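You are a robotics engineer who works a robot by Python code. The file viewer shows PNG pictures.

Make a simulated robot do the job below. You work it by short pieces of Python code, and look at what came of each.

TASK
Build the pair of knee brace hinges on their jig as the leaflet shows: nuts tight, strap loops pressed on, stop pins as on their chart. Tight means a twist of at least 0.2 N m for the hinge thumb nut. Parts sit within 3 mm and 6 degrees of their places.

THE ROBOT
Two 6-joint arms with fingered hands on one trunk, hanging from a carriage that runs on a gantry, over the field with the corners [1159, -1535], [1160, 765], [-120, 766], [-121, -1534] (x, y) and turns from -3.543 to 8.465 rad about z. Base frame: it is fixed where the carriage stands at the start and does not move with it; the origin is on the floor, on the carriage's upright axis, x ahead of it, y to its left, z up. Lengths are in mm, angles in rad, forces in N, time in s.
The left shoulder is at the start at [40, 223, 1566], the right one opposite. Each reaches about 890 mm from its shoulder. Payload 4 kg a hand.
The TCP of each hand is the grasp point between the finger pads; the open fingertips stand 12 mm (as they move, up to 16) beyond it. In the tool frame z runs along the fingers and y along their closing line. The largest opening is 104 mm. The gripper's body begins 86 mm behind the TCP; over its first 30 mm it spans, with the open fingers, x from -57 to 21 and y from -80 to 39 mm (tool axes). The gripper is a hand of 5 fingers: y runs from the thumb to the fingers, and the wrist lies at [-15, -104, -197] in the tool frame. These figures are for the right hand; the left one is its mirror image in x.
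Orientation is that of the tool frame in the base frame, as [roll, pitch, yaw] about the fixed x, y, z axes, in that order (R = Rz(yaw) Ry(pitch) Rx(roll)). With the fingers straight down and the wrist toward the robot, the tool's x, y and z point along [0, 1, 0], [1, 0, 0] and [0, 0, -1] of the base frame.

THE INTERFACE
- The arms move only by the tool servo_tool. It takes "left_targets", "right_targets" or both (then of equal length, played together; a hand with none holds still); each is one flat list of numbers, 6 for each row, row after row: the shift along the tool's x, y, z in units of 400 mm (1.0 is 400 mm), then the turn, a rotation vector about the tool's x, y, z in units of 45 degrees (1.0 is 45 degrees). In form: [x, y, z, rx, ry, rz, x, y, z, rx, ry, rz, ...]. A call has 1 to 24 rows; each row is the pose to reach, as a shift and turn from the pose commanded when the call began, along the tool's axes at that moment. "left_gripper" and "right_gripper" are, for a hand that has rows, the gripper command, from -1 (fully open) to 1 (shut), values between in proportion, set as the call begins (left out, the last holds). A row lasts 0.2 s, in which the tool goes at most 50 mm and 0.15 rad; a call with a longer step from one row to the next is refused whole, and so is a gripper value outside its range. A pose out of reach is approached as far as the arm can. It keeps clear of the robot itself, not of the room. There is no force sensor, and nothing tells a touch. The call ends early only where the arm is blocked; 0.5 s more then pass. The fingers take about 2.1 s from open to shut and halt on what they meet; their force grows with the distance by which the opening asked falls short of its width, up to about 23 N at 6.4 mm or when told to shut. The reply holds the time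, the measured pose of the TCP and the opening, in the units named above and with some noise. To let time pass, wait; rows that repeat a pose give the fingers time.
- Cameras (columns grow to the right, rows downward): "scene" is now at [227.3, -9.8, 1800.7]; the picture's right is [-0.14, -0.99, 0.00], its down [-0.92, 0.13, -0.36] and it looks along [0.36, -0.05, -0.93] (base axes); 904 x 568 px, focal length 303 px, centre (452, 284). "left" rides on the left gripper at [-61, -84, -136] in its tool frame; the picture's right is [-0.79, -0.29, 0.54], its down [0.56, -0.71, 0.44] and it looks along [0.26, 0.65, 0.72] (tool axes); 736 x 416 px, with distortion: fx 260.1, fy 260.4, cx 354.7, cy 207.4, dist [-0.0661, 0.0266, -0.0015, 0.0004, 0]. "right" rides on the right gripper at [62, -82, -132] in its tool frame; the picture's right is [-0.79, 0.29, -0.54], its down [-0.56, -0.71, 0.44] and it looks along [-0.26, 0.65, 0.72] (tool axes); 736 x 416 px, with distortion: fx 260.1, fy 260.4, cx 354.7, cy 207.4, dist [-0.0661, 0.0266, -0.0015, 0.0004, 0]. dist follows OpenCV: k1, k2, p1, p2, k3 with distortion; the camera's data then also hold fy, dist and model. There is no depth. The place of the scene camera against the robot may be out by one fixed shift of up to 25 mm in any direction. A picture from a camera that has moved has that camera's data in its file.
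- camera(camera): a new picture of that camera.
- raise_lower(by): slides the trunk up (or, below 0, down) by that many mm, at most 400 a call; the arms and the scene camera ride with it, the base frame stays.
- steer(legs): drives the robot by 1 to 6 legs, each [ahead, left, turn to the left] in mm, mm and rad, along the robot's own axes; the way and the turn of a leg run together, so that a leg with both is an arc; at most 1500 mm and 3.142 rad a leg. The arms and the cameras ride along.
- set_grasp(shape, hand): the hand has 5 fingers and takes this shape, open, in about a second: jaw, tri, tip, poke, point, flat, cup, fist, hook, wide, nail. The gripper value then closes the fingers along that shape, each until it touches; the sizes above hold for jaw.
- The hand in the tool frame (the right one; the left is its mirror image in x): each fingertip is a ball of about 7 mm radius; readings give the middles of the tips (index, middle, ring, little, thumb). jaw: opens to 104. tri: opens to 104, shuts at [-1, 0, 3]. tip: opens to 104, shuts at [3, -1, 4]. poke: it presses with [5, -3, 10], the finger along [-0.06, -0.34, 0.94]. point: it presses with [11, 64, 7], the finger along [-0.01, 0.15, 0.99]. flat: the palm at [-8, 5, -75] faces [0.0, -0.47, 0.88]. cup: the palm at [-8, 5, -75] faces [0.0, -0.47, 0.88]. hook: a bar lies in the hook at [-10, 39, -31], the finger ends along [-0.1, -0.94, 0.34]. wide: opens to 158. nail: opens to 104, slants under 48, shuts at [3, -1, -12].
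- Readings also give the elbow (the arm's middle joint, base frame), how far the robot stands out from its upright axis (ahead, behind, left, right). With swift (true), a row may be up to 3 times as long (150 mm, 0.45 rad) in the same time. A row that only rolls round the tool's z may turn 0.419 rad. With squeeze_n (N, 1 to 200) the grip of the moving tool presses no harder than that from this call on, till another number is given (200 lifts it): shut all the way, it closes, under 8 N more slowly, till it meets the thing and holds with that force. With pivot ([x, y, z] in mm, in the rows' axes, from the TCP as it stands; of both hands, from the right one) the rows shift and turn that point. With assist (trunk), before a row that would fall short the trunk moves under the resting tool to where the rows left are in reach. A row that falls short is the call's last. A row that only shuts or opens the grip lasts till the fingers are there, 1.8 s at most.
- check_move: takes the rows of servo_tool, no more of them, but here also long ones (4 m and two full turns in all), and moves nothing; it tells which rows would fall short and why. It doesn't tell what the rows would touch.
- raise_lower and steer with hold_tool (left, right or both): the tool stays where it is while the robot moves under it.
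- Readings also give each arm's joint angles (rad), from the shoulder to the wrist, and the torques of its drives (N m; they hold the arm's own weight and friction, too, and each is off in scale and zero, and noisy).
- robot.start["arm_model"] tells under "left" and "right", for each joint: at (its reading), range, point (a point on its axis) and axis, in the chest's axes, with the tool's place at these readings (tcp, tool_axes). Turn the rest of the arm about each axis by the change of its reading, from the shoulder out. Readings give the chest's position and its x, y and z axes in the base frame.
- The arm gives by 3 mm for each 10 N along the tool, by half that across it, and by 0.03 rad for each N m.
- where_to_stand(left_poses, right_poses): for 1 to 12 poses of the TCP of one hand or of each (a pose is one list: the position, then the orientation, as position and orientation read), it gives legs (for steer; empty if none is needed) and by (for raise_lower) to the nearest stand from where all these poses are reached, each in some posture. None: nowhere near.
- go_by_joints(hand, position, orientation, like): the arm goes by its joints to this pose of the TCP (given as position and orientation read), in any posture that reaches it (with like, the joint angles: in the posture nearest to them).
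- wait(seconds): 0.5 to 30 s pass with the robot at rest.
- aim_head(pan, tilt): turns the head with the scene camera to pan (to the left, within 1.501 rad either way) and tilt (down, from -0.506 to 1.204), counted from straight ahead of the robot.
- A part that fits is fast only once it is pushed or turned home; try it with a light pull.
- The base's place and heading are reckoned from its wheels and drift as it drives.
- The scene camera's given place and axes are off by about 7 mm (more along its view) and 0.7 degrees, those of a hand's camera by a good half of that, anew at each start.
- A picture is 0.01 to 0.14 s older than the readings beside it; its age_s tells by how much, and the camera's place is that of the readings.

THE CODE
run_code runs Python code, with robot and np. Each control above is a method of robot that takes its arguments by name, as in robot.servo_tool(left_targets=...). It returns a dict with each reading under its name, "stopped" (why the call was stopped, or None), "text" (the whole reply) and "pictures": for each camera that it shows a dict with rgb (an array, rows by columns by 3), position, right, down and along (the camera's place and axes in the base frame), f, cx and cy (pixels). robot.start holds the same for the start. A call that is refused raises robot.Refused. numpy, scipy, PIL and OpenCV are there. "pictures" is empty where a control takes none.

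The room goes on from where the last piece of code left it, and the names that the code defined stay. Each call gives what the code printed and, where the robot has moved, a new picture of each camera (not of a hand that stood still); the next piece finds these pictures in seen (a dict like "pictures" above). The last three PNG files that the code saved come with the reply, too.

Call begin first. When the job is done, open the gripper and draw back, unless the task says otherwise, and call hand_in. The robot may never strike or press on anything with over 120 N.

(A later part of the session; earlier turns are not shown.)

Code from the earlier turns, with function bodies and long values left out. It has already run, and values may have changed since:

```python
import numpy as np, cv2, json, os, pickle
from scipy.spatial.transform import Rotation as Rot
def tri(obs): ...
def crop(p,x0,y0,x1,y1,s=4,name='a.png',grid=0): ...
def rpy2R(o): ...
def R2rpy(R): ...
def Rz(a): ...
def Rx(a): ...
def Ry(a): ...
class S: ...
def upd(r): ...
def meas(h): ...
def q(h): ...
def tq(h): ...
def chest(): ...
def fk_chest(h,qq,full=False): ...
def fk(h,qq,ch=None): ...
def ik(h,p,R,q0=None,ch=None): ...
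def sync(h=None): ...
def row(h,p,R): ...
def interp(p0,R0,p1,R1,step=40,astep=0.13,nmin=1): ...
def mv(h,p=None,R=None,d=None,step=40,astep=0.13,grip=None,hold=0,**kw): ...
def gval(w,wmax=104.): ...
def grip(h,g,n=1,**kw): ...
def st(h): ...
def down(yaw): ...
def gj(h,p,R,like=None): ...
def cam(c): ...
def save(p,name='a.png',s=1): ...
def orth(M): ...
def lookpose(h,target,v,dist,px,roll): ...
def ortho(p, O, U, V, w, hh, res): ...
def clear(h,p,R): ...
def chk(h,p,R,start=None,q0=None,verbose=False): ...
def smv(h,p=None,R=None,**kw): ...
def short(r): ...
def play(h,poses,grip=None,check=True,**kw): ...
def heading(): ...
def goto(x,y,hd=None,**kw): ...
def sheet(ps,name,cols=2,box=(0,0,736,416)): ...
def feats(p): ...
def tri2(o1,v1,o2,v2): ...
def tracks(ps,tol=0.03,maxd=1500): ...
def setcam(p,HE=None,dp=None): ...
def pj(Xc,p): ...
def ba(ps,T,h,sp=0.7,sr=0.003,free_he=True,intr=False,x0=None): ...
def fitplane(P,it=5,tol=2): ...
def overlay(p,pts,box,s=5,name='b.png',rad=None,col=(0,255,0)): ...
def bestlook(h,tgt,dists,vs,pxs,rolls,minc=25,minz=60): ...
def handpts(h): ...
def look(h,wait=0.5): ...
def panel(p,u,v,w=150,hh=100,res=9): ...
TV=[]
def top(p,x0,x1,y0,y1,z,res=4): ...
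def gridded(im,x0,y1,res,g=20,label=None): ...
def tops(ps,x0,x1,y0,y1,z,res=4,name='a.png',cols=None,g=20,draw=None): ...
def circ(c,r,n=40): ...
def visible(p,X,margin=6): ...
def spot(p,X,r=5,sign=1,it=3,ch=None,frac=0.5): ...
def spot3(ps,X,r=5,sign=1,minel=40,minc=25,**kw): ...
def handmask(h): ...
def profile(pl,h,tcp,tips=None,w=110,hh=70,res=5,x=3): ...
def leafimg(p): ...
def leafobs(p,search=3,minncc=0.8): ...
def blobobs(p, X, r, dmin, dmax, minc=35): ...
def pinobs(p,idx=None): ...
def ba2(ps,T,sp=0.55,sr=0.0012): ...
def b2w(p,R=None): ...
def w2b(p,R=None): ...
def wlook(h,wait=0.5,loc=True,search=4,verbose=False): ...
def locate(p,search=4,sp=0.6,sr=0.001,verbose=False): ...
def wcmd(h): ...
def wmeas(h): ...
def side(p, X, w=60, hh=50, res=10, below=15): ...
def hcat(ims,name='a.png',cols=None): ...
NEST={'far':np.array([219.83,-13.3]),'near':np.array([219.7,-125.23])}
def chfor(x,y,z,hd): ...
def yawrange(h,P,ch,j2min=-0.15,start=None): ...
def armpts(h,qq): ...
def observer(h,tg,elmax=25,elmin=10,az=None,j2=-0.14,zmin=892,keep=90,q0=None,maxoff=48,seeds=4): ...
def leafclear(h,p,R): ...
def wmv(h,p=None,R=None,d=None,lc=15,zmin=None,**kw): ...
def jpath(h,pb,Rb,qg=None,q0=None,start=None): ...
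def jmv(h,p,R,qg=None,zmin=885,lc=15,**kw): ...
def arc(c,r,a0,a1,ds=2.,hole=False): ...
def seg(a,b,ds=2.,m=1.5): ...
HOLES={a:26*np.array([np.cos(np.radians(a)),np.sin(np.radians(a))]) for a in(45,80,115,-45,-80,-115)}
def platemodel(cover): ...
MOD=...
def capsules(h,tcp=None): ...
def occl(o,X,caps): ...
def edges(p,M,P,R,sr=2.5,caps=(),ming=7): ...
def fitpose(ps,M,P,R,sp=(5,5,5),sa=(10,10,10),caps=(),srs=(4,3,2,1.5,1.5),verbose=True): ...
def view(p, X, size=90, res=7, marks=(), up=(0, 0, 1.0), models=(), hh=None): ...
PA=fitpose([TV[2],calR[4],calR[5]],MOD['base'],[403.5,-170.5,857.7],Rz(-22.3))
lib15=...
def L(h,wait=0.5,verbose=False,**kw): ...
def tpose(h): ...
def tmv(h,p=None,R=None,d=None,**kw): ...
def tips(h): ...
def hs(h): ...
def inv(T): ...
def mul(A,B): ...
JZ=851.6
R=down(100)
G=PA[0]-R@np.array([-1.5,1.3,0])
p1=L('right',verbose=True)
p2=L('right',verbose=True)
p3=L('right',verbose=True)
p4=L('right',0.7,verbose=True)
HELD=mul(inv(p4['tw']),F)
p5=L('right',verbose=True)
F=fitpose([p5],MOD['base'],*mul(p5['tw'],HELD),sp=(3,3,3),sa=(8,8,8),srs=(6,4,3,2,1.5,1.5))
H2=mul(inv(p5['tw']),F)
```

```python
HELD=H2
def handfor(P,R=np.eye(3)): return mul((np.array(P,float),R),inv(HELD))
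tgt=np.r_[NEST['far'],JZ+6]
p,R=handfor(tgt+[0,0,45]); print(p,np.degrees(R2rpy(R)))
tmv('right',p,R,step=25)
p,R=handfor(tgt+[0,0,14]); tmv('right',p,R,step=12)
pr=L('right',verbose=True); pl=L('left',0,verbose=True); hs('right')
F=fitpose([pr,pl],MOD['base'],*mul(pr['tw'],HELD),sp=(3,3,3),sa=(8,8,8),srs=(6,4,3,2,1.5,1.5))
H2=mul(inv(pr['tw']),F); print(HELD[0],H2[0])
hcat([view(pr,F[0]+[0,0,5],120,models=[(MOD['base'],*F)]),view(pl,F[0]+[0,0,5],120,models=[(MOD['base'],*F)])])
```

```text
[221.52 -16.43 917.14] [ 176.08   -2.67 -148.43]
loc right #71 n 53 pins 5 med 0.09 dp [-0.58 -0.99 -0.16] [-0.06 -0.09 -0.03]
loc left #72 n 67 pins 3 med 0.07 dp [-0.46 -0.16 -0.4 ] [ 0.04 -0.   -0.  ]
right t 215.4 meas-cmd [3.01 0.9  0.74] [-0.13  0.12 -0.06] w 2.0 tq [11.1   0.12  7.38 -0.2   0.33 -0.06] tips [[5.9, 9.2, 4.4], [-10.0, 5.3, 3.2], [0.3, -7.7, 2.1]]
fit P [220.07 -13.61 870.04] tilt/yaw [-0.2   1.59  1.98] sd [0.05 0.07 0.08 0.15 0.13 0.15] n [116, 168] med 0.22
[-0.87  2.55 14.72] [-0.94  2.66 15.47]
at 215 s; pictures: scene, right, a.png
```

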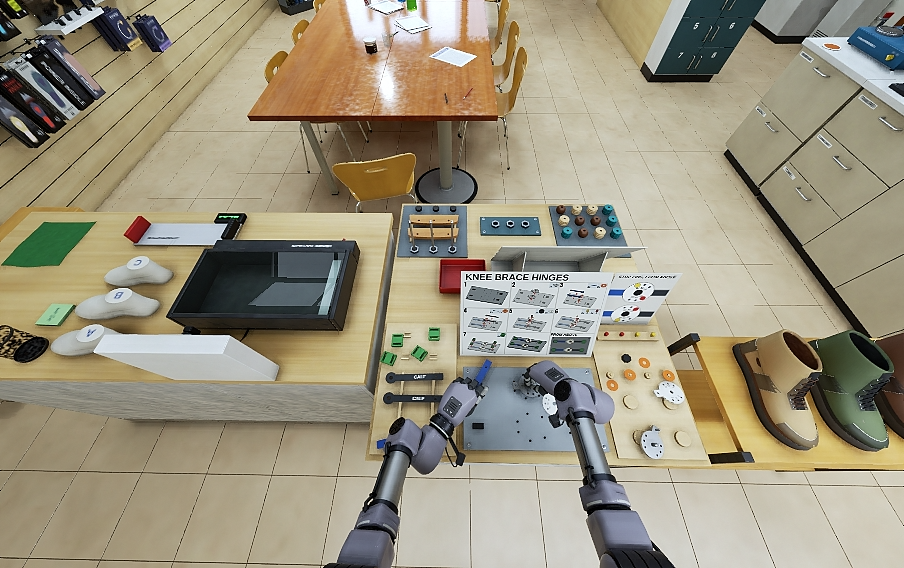

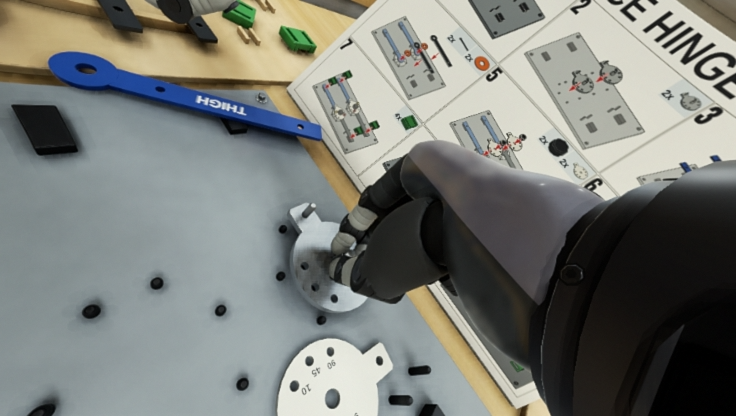

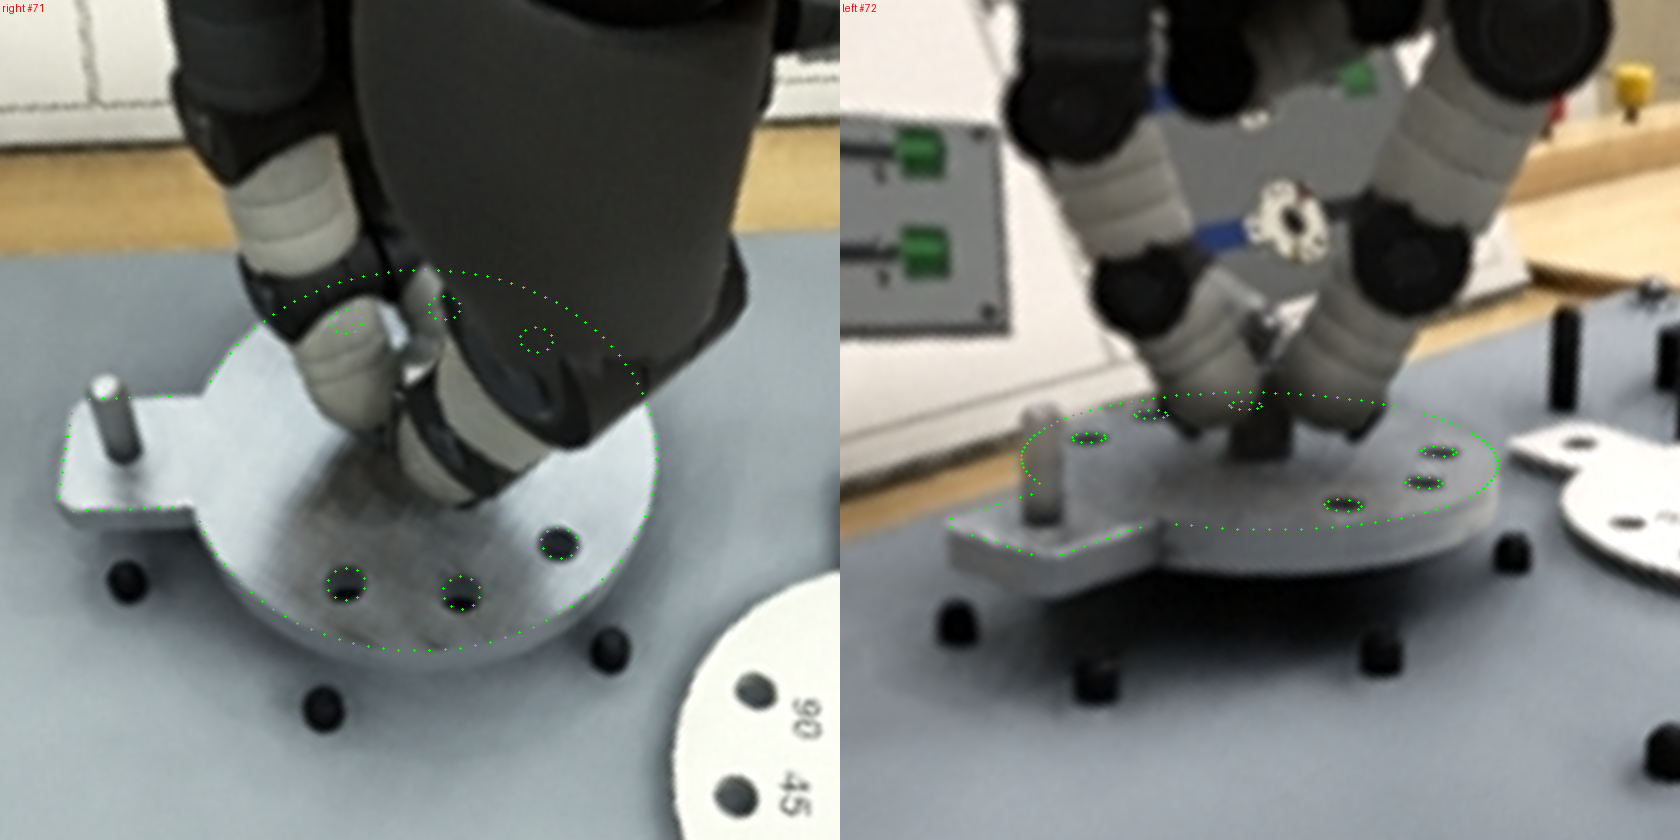

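```python
def track(M,both=True,h='right',show=None,size=120,**kw):
    global HELD,F,pr,pl
    o='left' if h=='right' else 'right'
    pr=L(h); ps=[pr]
    if both: pl=L(o,0); ps.append(pl)
    a=dict(sp=(2,2,2),sa=(4,4,4),srs=(4,3,2,1.5,1.5)); a.update(kw)
    F=fitpose(ps,M,*mul(pr['tw'],HELD),**a); HELD=mul(inv(pr['tw']),F)
    print('   held',HELD[0],'off',S.off[h][0],'lm',[p['nlm'] for p in ps],'w',S.r[h+'_width'],'tq',tq(h)[[0,1,3,4,5,6]])
    if show: hcat([view(p,F[0]+[0,0,3],size,840/size,models=[(M,*F)]) for p in ps],show)
    return F
HELD=H2
tmv('right',*handfor(tgt+[0,0,9]),step=4); track(MOD['base'])
tmv('right',*handfor(tgt+[0,0,6.5]),step=4); track(MOD['base'],show='a.png')
```

```text
fit P [219.12 -12.77 866.27] tilt/yaw [-0.12  0.33  0.05] sd [0.05 0.06 0.07 0.11 0.13 0.14] n [116, 166] med 0.16
   held [-0.96  2.73 15.66] off [1.77 0.35 0.44] lm [50, 65] w 2.0 tq [10.97  0.23  7.6  -0.22  0.37 -0.05]
fit P [220.38 -12.82 864.64] tilt/yaw [ 0.25 -0.06  0.04] sd [0.05 0.06 0.08 0.14 0.13 0.14] n [113, 173] med 0.17
   held [-0.96  2.77 15.8 ] off [2.29 0.69 1.09] lm [49, 66] w 2.0 tq [10.77  0.13  7.45 -0.23  0.38 -0.06]
at 218 s; pictures: scene, right, a.png
```

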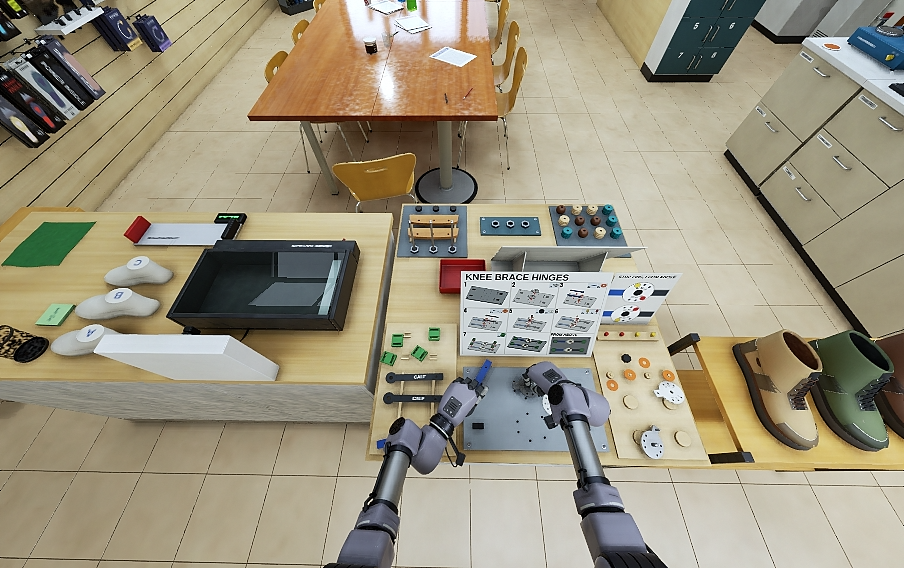

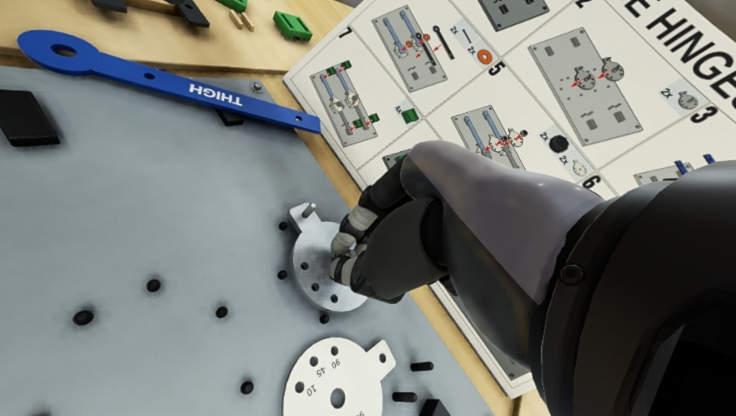

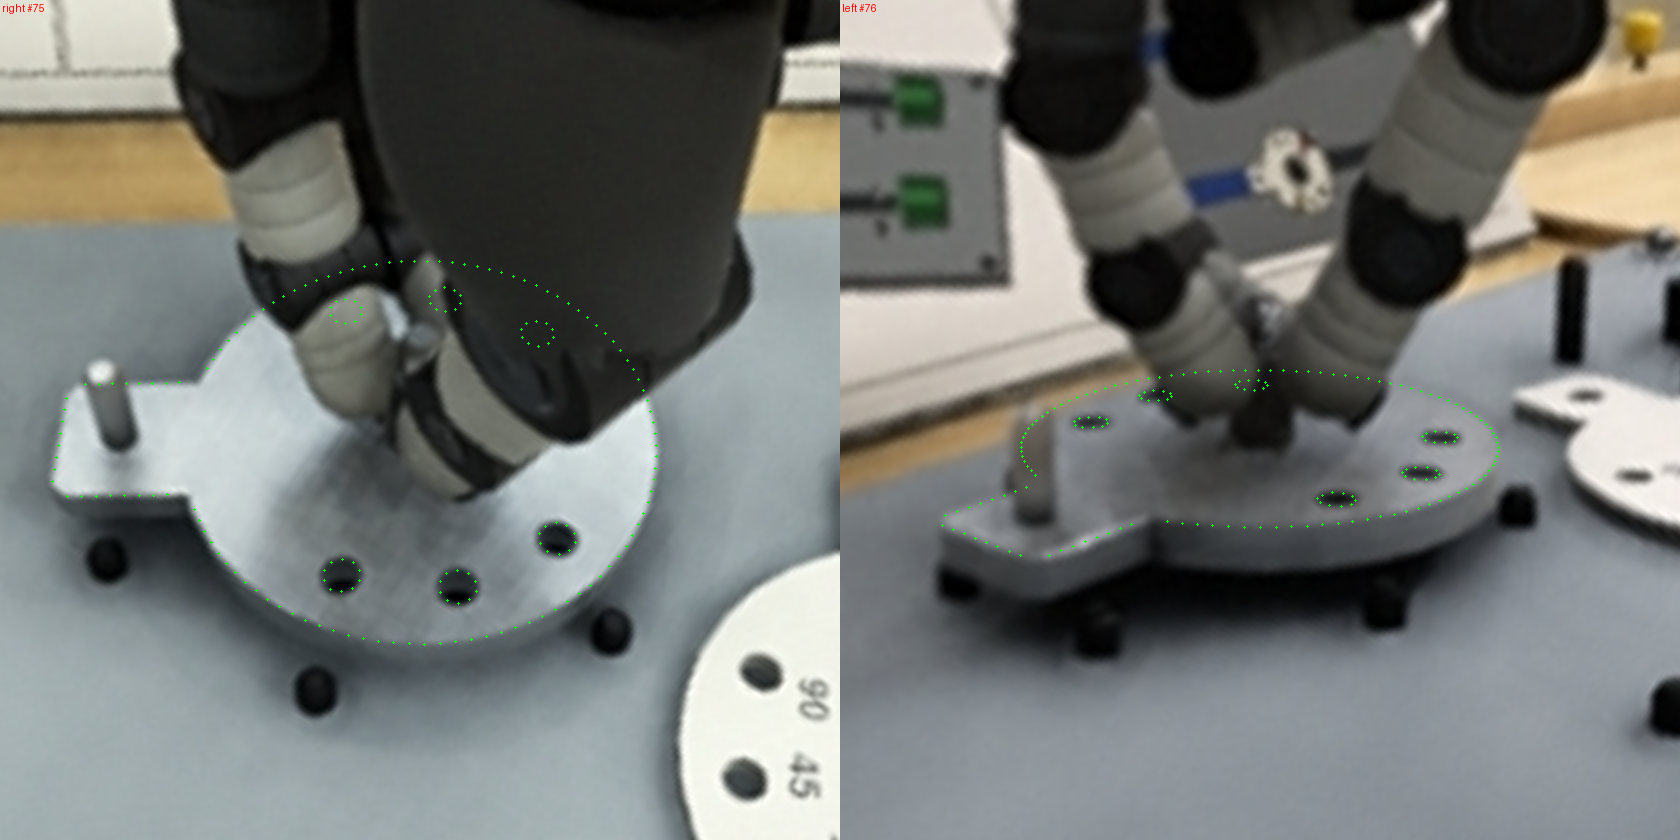

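```python
S.off['right']=(np.array([2.1,0.4,0.8]),S.off['right'][1])
tmv('right',*handfor(tgt+[0,0,3]),step=2); track(MOD['base'])
S.off['right']=(np.array([2.1,0.4,0.8]),S.off['right'][1])
tmv('right',*handfor(tgt+[0,0,-0.5]),step=2); track(MOD['base'],show='a.png')
```

```text
fit P [220.35 -13.05 861.22] tilt/yaw [-0.1  -0.17  0.14] sd [0.05 0.06 0.08 0.13 0.13 0.14] n [119, 165] med 0.16
   held [-0.95  2.69 15.61] off [2.58 0.8  1.24] lm [48, 66] w 2.0 tq [10.62 -0.31  7.27 -0.23  0.41 -0.07]
Traceback (most recent call last):
  File "code43", line 5, in <module>
    tmv('right',*handfor(tgt+[0,0,-0.5]),step=2); track(MOD['base'],show='a.png')
    ~~~^^^^^^^^^^^^^^^^^^^^^^^^^^^^^^^^^^^^^^^^^
RuntimeError: leaflet clearance 14
at 219 s; pictures: scene, right
```

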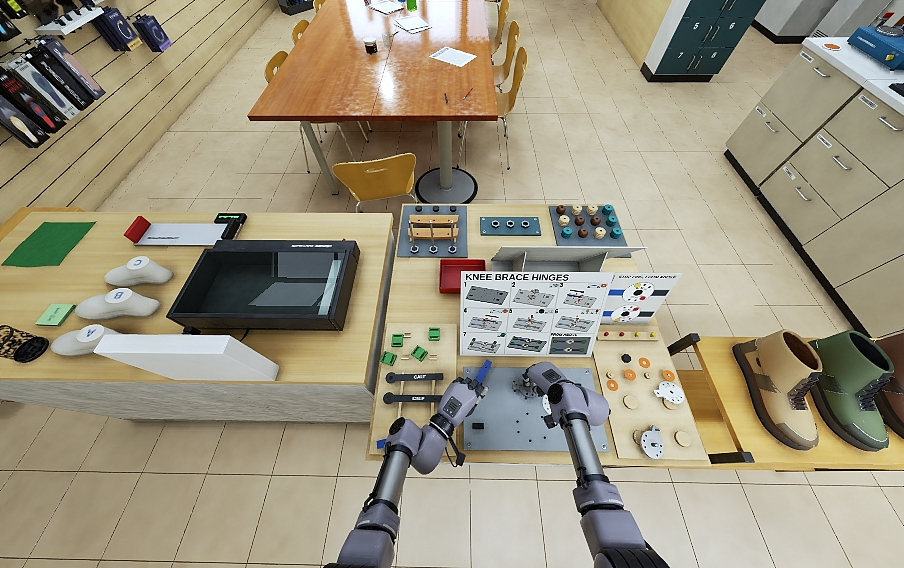

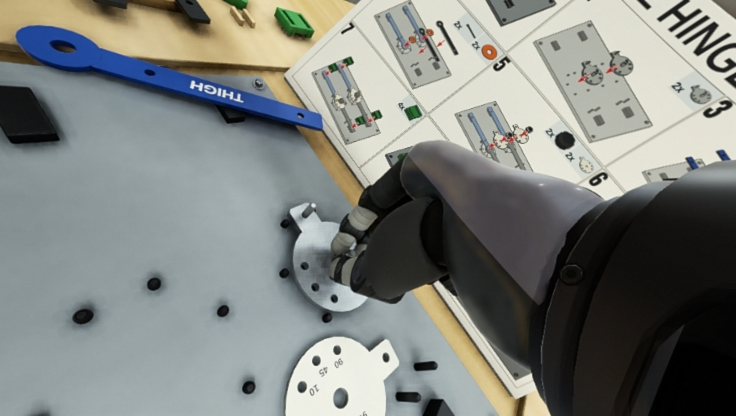

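```python
lib16=r'''
def handpts(h):
    s=1 if h=='right' else -1
    if S.r[h+'_shape']=='fist':
        P=[[x,y,z] for x in(-58,28) for y in(-52,41) for z in(-129,-12)]
    else:
        T=tips(h)*[s,1,1]; P=[]
        for k in range(5):
            if T[k][2]>-30: P+=[T[k]+[a,b,9] for a in(-8,8) for b in(-8,8)]
        yi=max(T[0][1]+28,52); yt=min(T[4][1]-32,-45)
        P+=[[x,yi,z] for x in(-20,20) for z in(-20,-70)]+[[x,yt,z] for x in(-12,12) for z in(-15,-90)]
        P+=[[x,y,-24] for x in(-52,0) for y in(-18,50)]+[[x,y,-129] for x in(-58,24) for y in(-80,39)]
    P=list(P)+[[62+a,-82+b,-132+c] for a in(-25,25) for b in(-25,25) for c in(-25,25)]
    P+=[[-15+a,-104+b,-197+c] for a in(-70,70) for b in(-50,50) for c in(-50,50)]
    return np.array(P,float)*[s,1,1]
'''
open('lib16.py','w').write(lib16); exec(lib16)
print(leafclear('right',*tpose('right')))
S.off['right']=(np.array([2.4,0.6,1.0]),S.off['right'][1])
tmv('right',*handfor(tgt+[0,0,-0.5]),step=2); track(MOD['base'],show='a.png')
```

```text
55.46269329064103
fit P [220.16 -13.17 857.26] tilt/yaw [ 0.05 -0.24  0.24] sd [0.05 0.06 0.09 0.15 0.13 0.13] n [123, 157] med 0.17
   held [-1.05  2.7  15.61] off [2.61 0.7  1.17] lm [48, 67] w 2.1 tq [10.59  0.12  7.26 -0.27  0.36 -0.09]
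at 220 s; pictures: scene, right, a.png
```

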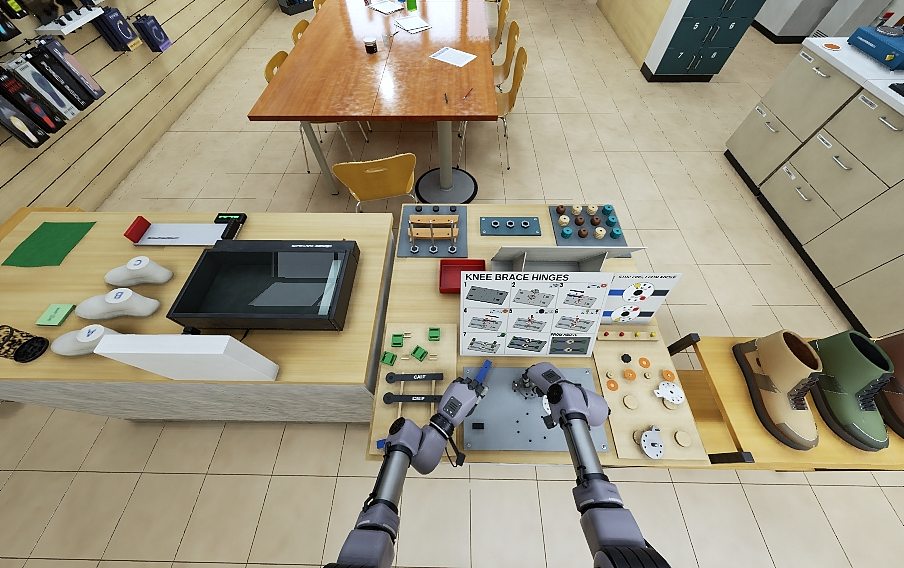

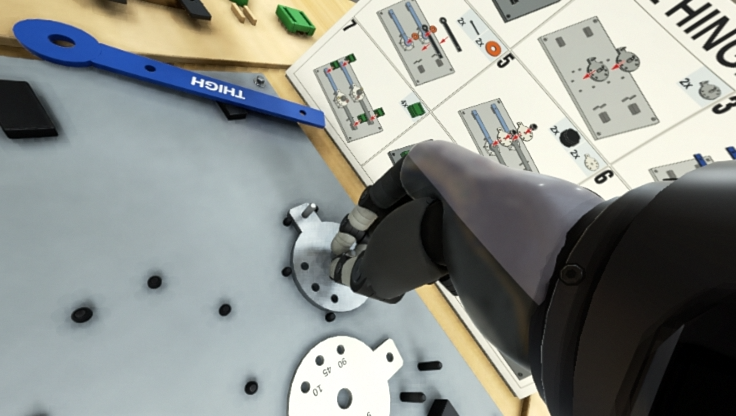

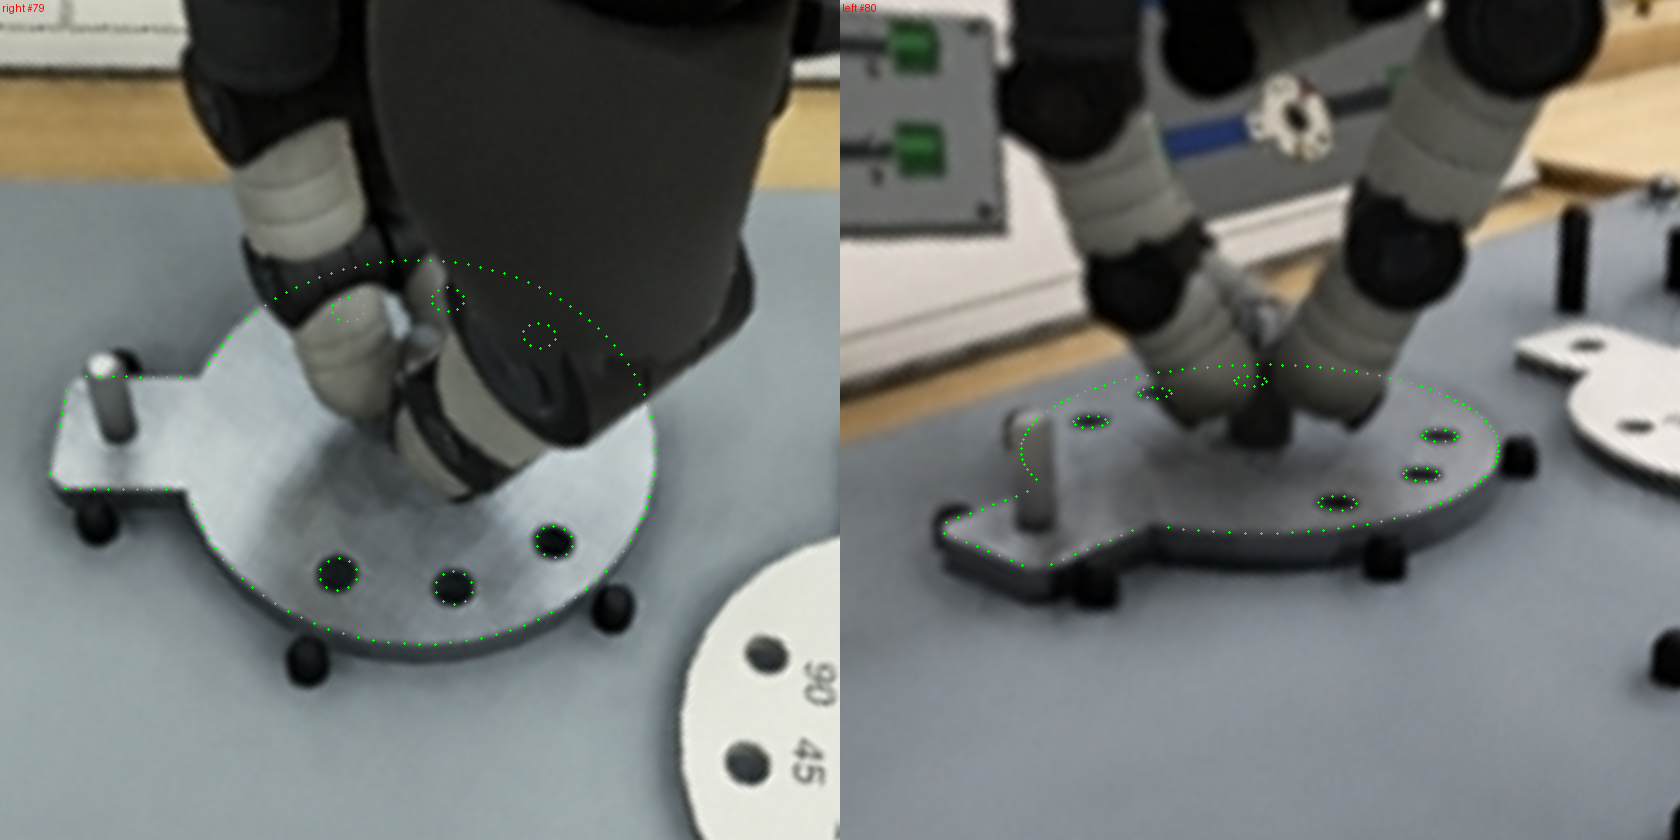

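```python
tmv('right',d=[0,0,-1.2],step=2); track(MOD['base'])
grip('right',gval(28)); upd(robot.wait(seconds=0.5)); tmv('right',d=[0,0,40],step=10)
pr=L('right'); pl=L('left',0)
FARP=fitpose([pr,pl],MOD['base'],*F)
hcat([view(pr,F[0],120,models=[(MOD['base'],*FARP)]),view(pl,F[0],120,models=[(MOD['base'],*FARP)])])
hcat([side(pl,FARP[0],30,36,18,8),side(pl,FARP[0]+FARP[1]@[-43,0,0],30,36,18,8)],'b.png')
```

```text
fit P [220.17 -13.11 857.28] tilt/yaw [ 0.07 -0.23  0.22] sd [0.05 0.06 0.09 0.15 0.13 0.14] n [124, 158] med 0.16
   held [-1.02  2.66 15.34] off [2.62 0.82 2.12] lm [48, 67] w 2.5 tq [10.09  0.24  6.37 -0.34  0.29 -0.06]
fit P [219.75 -13.7  857.34] tilt/yaw [ 0.12 -0.28 -0.07] sd [0.06 0.06 0.07 0.09 0.12 0.13] n [156, 183] med 0.16
at 225 s; pictures: scene, right, a.png, b.png
```

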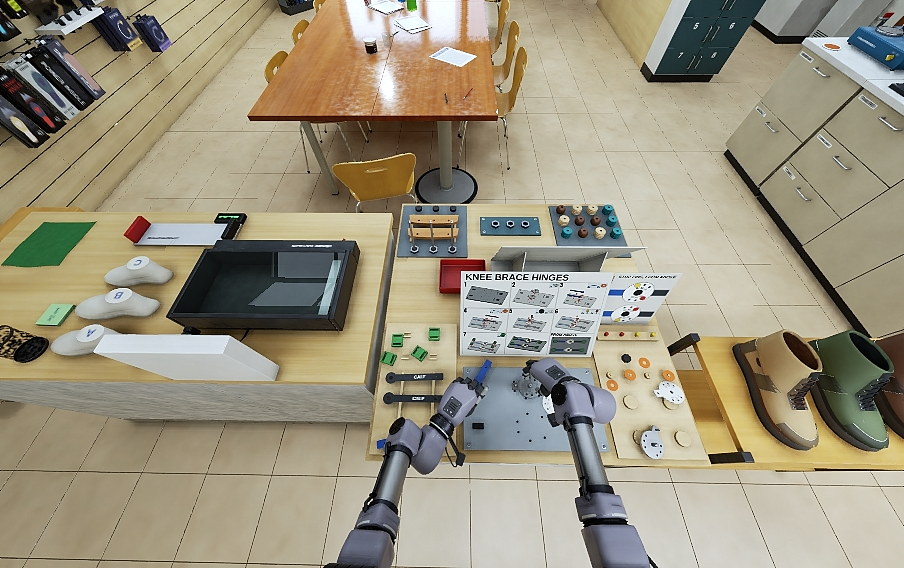

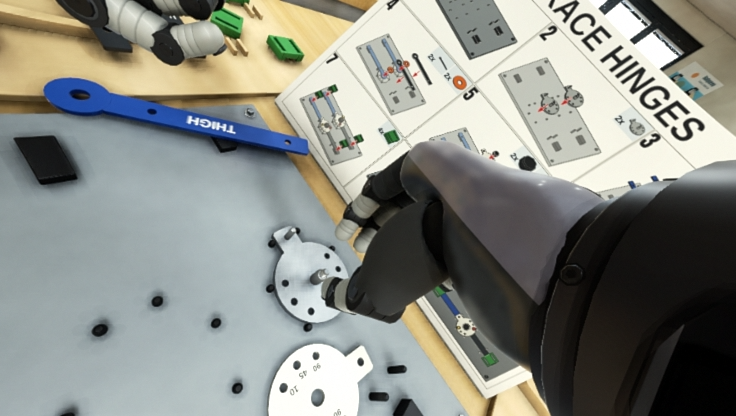

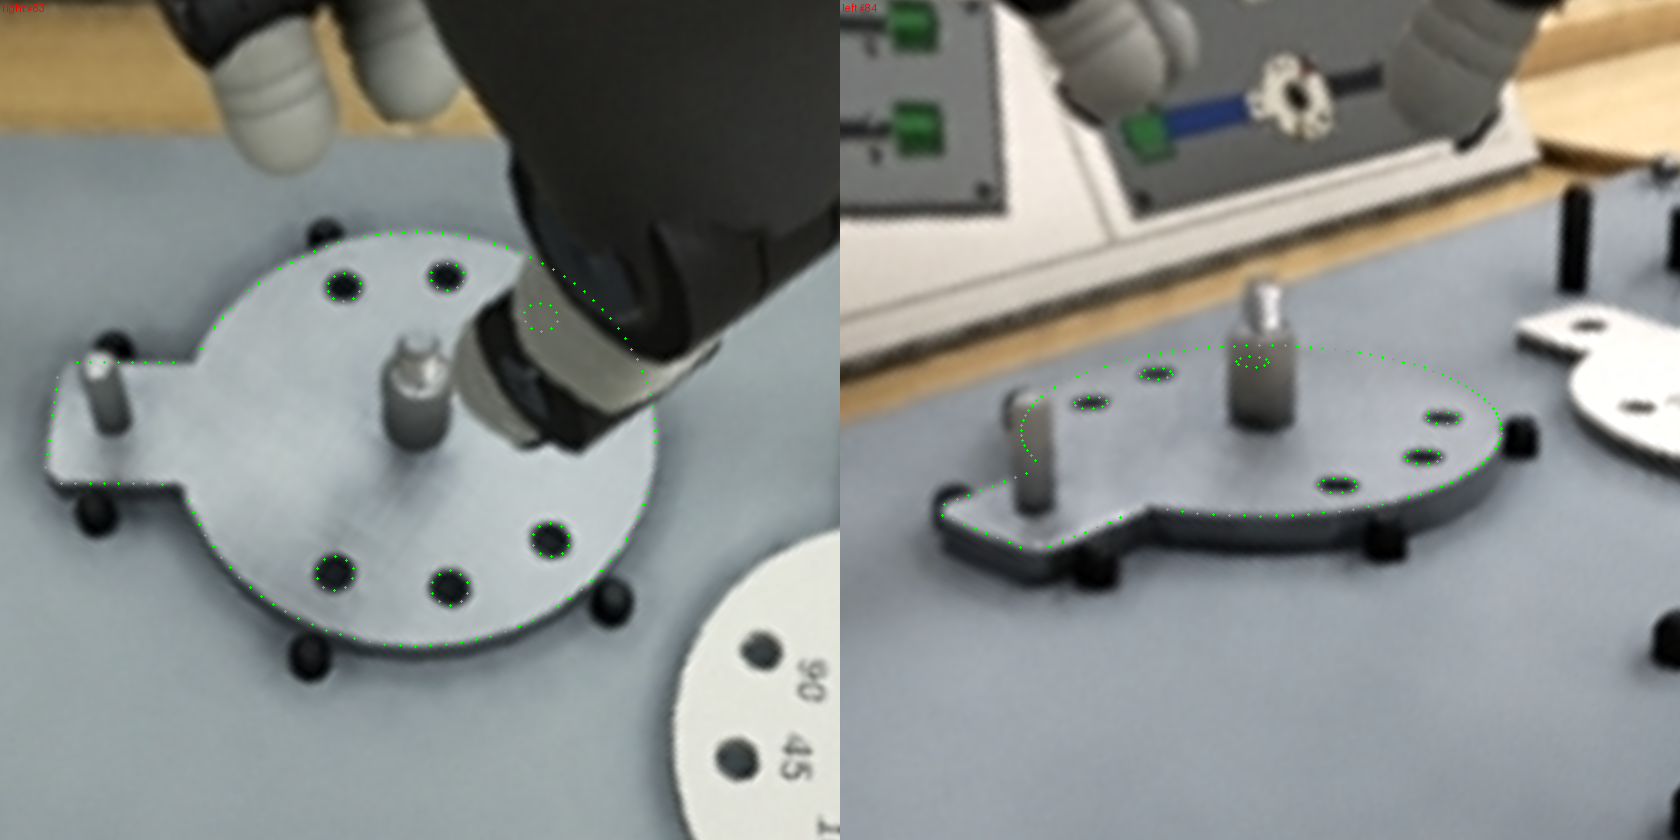

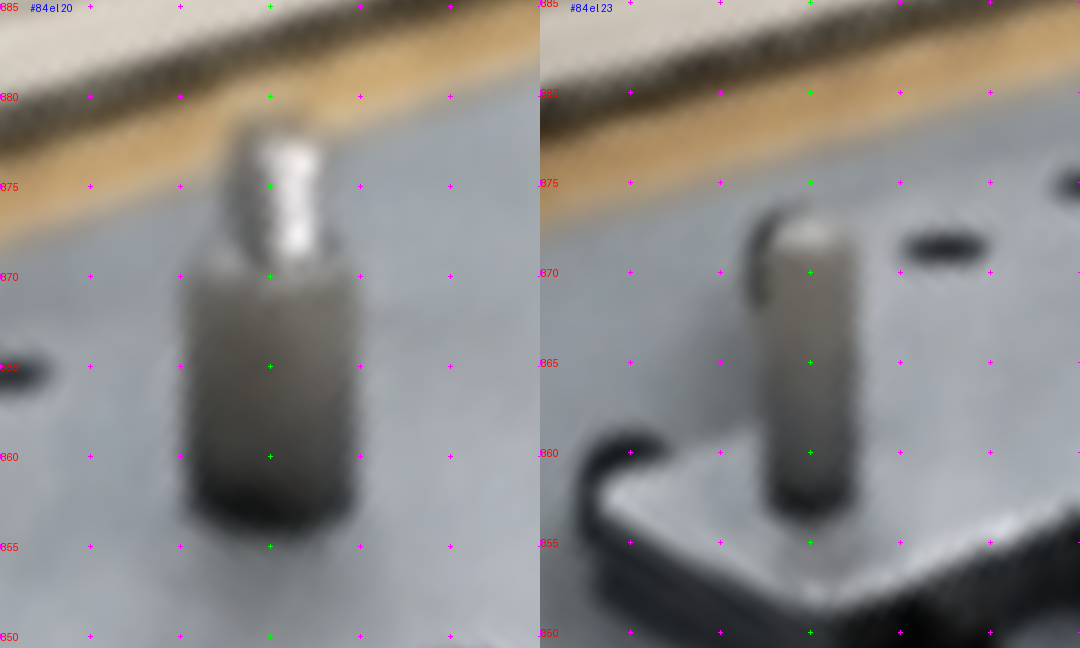

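```python
JZ=851.3; S.freepins=list(range(6,16))
Q=np.array([[520.57,-143.77,868.1],[509.95,-171.5,866.54],[559.67,-167.09,855.82],[553.52,-181.41,855.64],[540.49,-189.78,857.9]])-[.9,.6,.4]
def kabsch(A,Bq):
    a=A.mean(0); b=Bq.mean(0); R=Rot.align_vectors(Bq-b,A-a)[0].as_matrix(); return b-R@a,R
A=np.array([np.r_[HOLES[a],0] for a in(-115,-45,115,80,45)]); PB=kabsch(A,Q); print(PB[0],np.degrees(R2rpy(PB[1])),PB[0]+A@PB[1].T-Q)
PB=fitpose([TV[0],TV[1],TV[2],p5],MOD['base'],*PB); print('axis',PB[1][:,2],np.degrees(np.arccos(PB[1][2,2])))
hcat([view(p,PB[0],120,5,models=[(MOD['base'],*PB)]) for p in [TV[1],TV[2],p4]])
for yn in (115,125,140,160,180):
    Hn=(np.array([-1,2.2,15.3]),down(yn).T)   # plate in the hand
    Gp,GR=mul(PB,inv(Hn)); print(yn,Gp,np.degrees(R2rpy(GR)),ik('right',Gp,GR,[0,.5,0,1.2,0,-.8,1.]))
```

```text
[ 533.65 -165.45  861.65] [ -14.57   -0.53 -120.67] [[-0.    0.05 -0.22]
 [-0.06 -0.05  0.3 ]
 [ 0.08  0.01  0.21]
 [ 0.02 -0.01  0.01]
 [-0.03  0.   -0.3 ]]
fit P [ 533.7  -165.66  862.39] tilt/yaw [ -14.73   -1.5  -120.06] sd [0.03 0.03 0.06 0.15 0.1  0.08] n [112, 178, 161, 157] med 0.22
axis [ 0.23 -0.11  0.97] 14.804156358611978
115 [ 535.24 -166.11  877.8 ] [-165.98   -4.8    84.15] (array([-0.06,  0.34,  0.  ,  1.09, -0.08, -1.  ,  1.76]), 1.43686547938004e-13)
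125 [ 535.06 -166.5   877.8 ] [-167.     -7.14   93.93] (array([-0.11,  0.35,  0.  ,  1.12, -0.09, -0.89,  1.64]), 1.4290931497355332e-13)
140 [ 534.92 -167.11  877.76] [-169.26  -10.25  108.78] (array([-0.17,  0.38,  0.  ,  1.15, -0.06, -0.69,  1.45]), 4.439459458121127e-13)
160 [ 534.99 -167.94  877.66] [-173.42  -13.29  128.98] (array([-0.23,  0.42,  0.  ,  1.15,  0.1 , -0.45,  1.07]), 3.8973526319618286e-13)
180 [ 535.33 -168.69  877.49] [-178.45  -14.72  149.54] (array([-0.24,  0.49,  0.  ,  1.16,  0.65, -0.31,  0.33]), 2.9242678079114686e-13)
at 225 s; pictures: a.png
```

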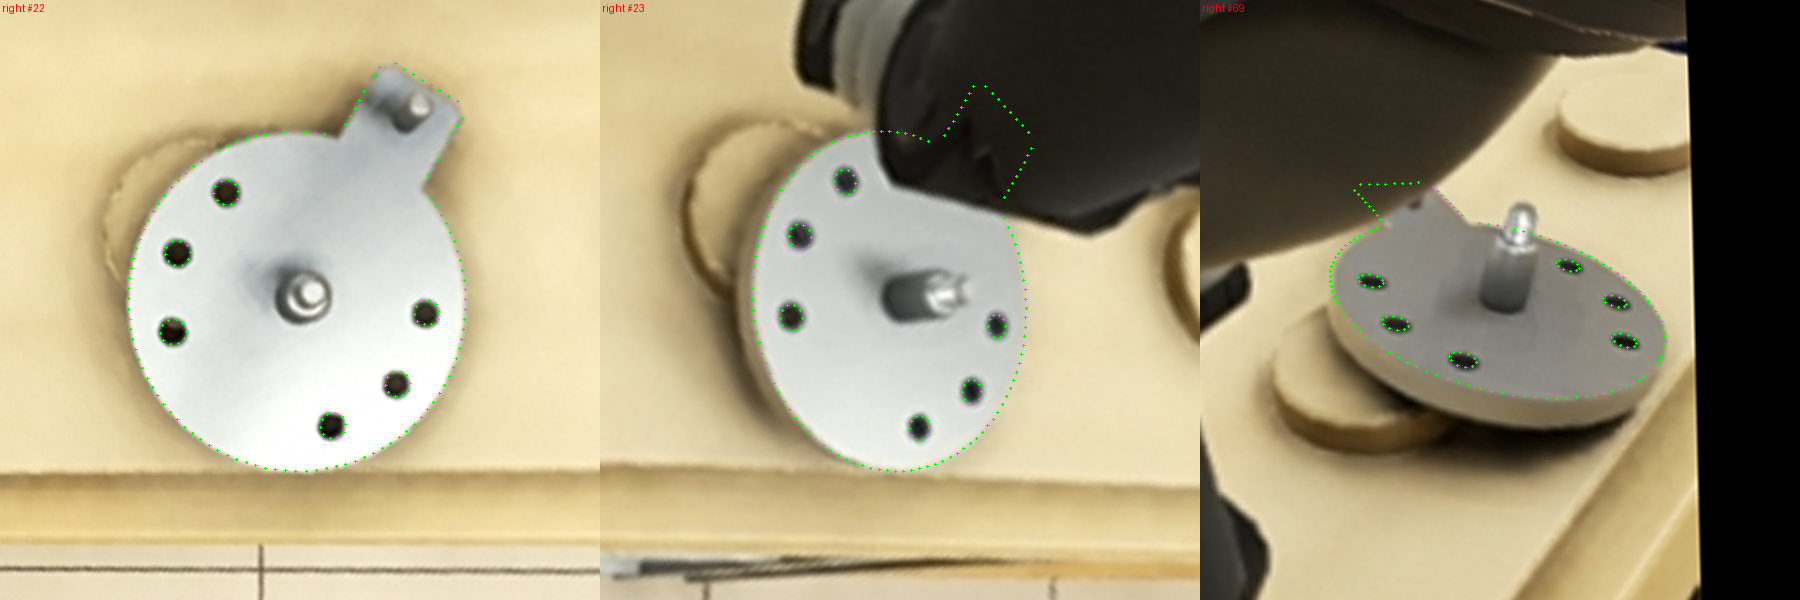

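```python
Hn=(np.array([-1,2.2,15.5]),down(122).T)
Gp,GR=mul(PB,inv(Hn)); ax=PB[1][:,2]
tmv('right',[330,-110,960],down(110))
jmv('right',Gp+ax*60,GR,qg=[-0.1,0.35,0,1.12,-0.09,-0.9,1.64],zmin=890)
pr=L('right',verbose=True); PBm=fitpose([pr],MOD['base'],*PB,sp=(2,2,1),sa=(.5,.5,1))
Gp,GR=mul(PBm,inv(Hn)); tmv('right',Gp+ax*20,GR,step=12)
pr=L('right',verbose=True); PBm=fitpose([pr],MOD['base'],*PB,sp=(2,2,1),sa=(.5,.5,1)); print(mul(inv(pr['tw']),PBm)[0],S.off['right'][0])
Gp,GR=mul(PBm,inv(Hn)); tmv('right',Gp+ax*4,GR,step=6)
pr=L('right',verbose=True); PBm=fitpose([pr],MOD['base'],*PB,sp=(2,2,1),sa=(.5,.5,1)); print(mul(inv(pr['tw']),PBm)[0],S.off['right'][0])
hcat([view(pr,PBm[0]+ax*10,110,models=[(MOD['base'],*PBm)])])
```

```text
fit P [ 534.44 -165.91  862.21] tilt/yaw [ -14.4    -1.72 -120.52] sd [0.07 0.09 0.42 0.34 0.31 0.12] n [128] med 0.14
fit P [ 533.26 -165.23  861.67] tilt/yaw [ -14.28   -1.37 -120.4 ] sd [0.1  0.08 0.42 0.27 0.31 0.12] n [133] med 0.16
[-1.04  2.28 36.16] [1.19 0.1  1.55]
fit P [ 534.48 -165.96  860.99] tilt/yaw [ -14.7    -1.92 -120.55] sd [0.14 0.08 0.5  0.31 0.37 0.16] n [104] med 0.15
[-1.    1.09 19.13] [ 3.27 -0.43  0.3 ]
at 234 s; pictures: scene, right, a.png
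```

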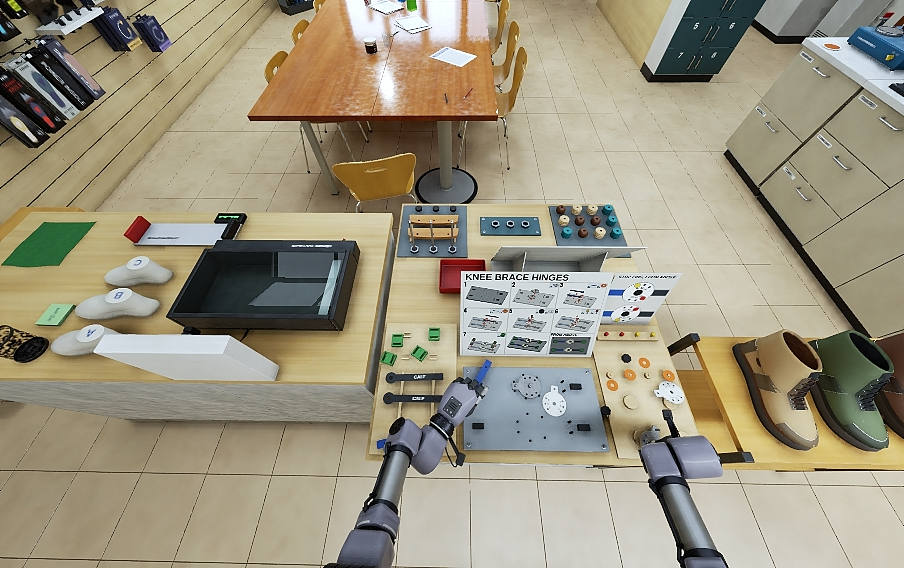

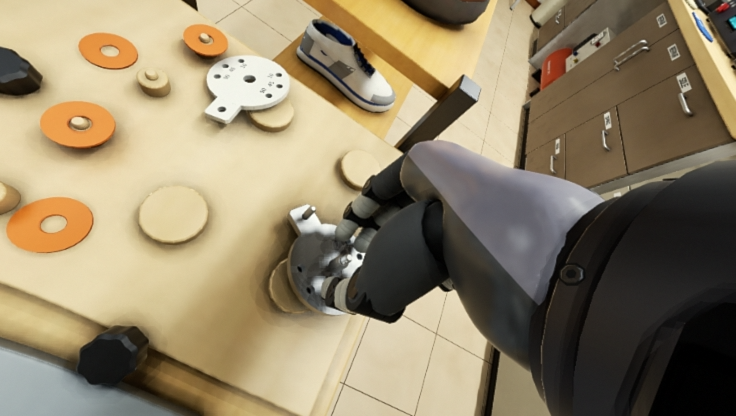

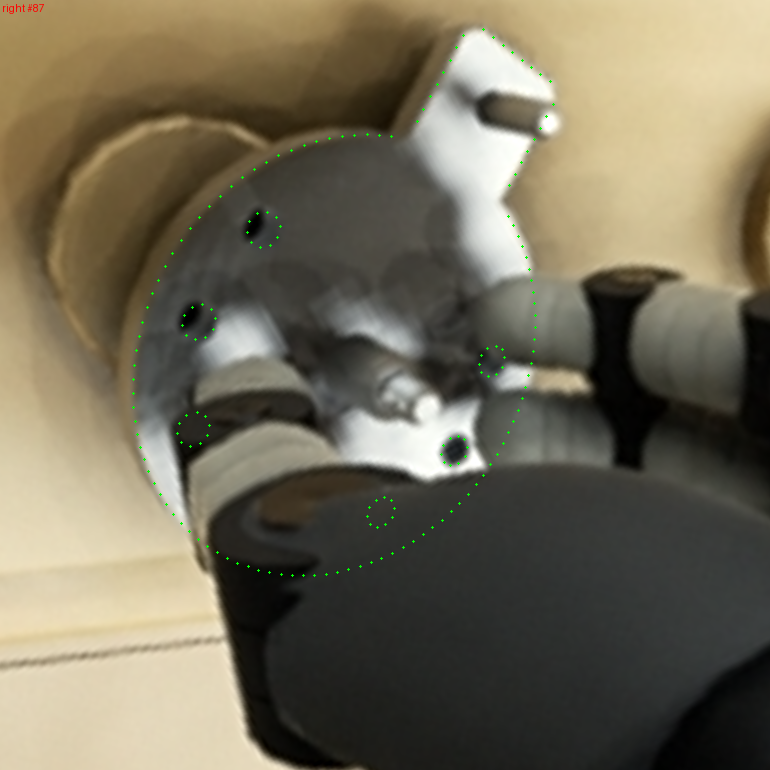

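```python
Gp,GR=mul(PBm,inv(Hn)); tmv('right',Gp,GR,step=3)
grip('right',1,squeeze_n=14); pr=L('right',0.7); hs('right')
F=fitpose([pr],MOD['base'],*PBm,sp=(2,2,1),sa=(3,3,3)); HELD=mul(inv(pr['tw']),F); print(HELD[0])
tmv('right',d=ax*6+[0,0,6],step=4); tmv('right',d=[0,0,45],step=10)
track(MOD['base'],both=False,show='a.png',sa=(8,8,8),srs=(6,4,3,2,1.5,1.5))
```

```text
right t 237.3 meas-cmd [ 2.39 -0.83  1.2 ] [-0.12 -0.23 -0.25] w 2.3 tq [ 5.75  8.28  5.68 -0.94  0.01 -0.06] tips [[6.1, 4.1, 4.2], [-10.2, 5.7, 4.4], [-0.5, -8.8, 2.0]]
fit P [ 532.45 -168.22  861.5 ] tilt/yaw [ -15.28   -2.51 -124.49] sd [0.16 0.1  0.66 0.59 0.52 0.17] n [117] med 0.18
[-2.87  1.09 15.97]
fit P [ 532.01 -166.4   919.58] tilt/yaw [ -17.42   -4.68 -124.65] sd [0.14 0.09 0.67 0.54 0.46 0.19] n [121] med 0.15
   held [-2.85  0.44 15.12] off [1.  1.7 1.5] lm [0] w 2.3 tq [ 5.09  8.75  6.39 -1.17  0.01 -0.05]
at 240 s; pictures: scene, right, a.png
```

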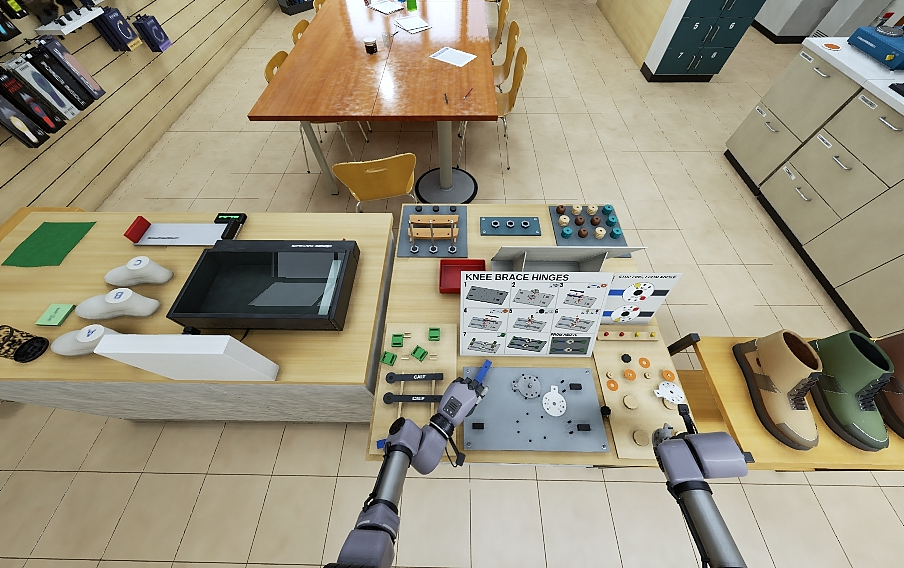

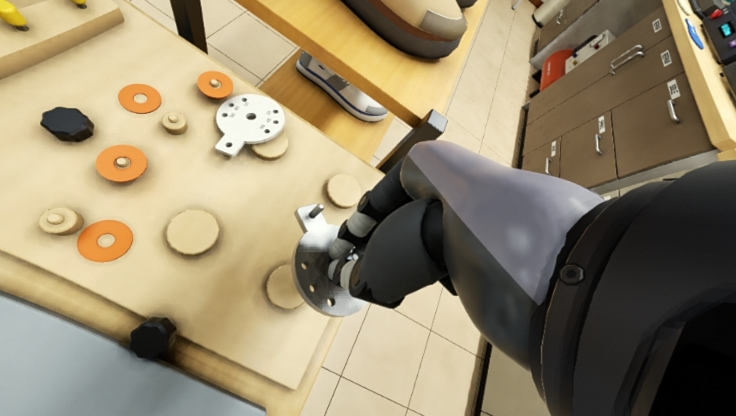

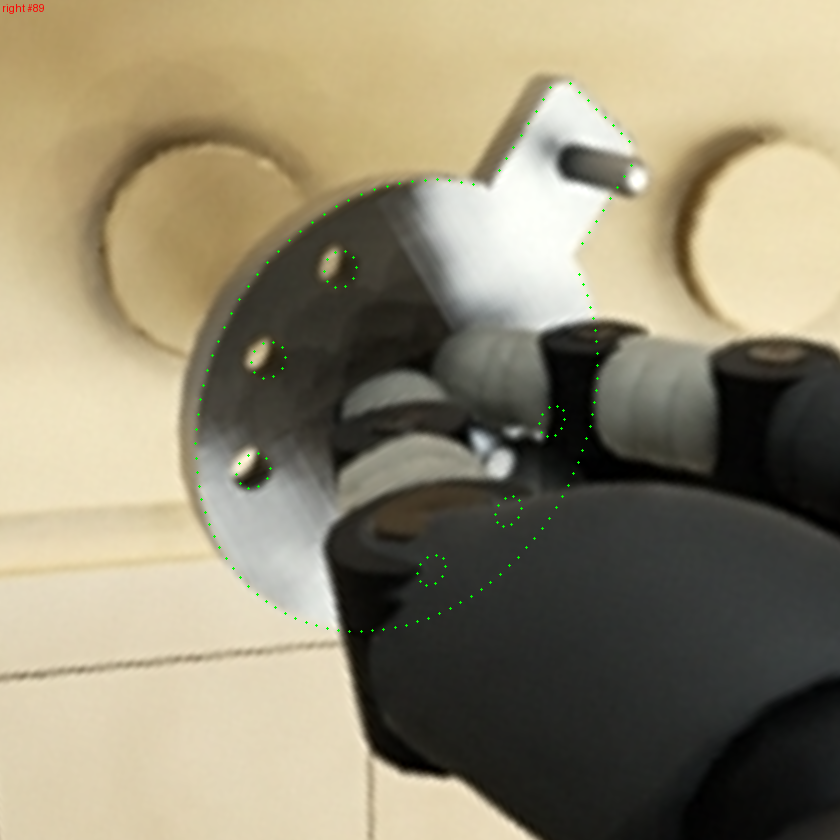

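```python
oLn=observer('left',(220,-135,872),zmin=900,maxoff=40,q0=q('left'),seeds=1)
jmv('left',*oLn,zmin=890)
tgt=np.r_[NEST['near'],JZ+6]
tmv('right',*handfor([430,-150,925],Rz(-70)),step=25)
tmv('right',*handfor([300,-130,915],Rz(0)),step=25)
tmv('right',*handfor(tgt+[0,0,40]),step=25)
tmv('right',*handfor(tgt+[0,0,14]),step=10)
track(MOD['base'],show='a.png',sa=(8,8,8),srs=(6,4,3,2,1.5,1.5))
```

```text
observer left p [ 81.55 -80.4  934.34] d 237 px 576 199 el 18 az 26 cost 181 zmin 900 x range -182.0 114.0 q [ 0.05 -0.14  0.    0.85  2.04 -0.88 -2.5 ]
fit P [ 221.5  -126.23  871.14] tilt/yaw [-1.21 -0.13  0.84] sd [0.06 0.06 0.05 0.1  0.1  0.13] n [124, 171] med 0.27
   held [-2.68 -0.28 14.76] off [2.5  1.33 1.02] lm [51, 47] w 1.6 tq [ 5.24  0.04  7.72 -0.16  0.33 -0.06]
at 248 s; pictures: scene, right, left, a.png
```

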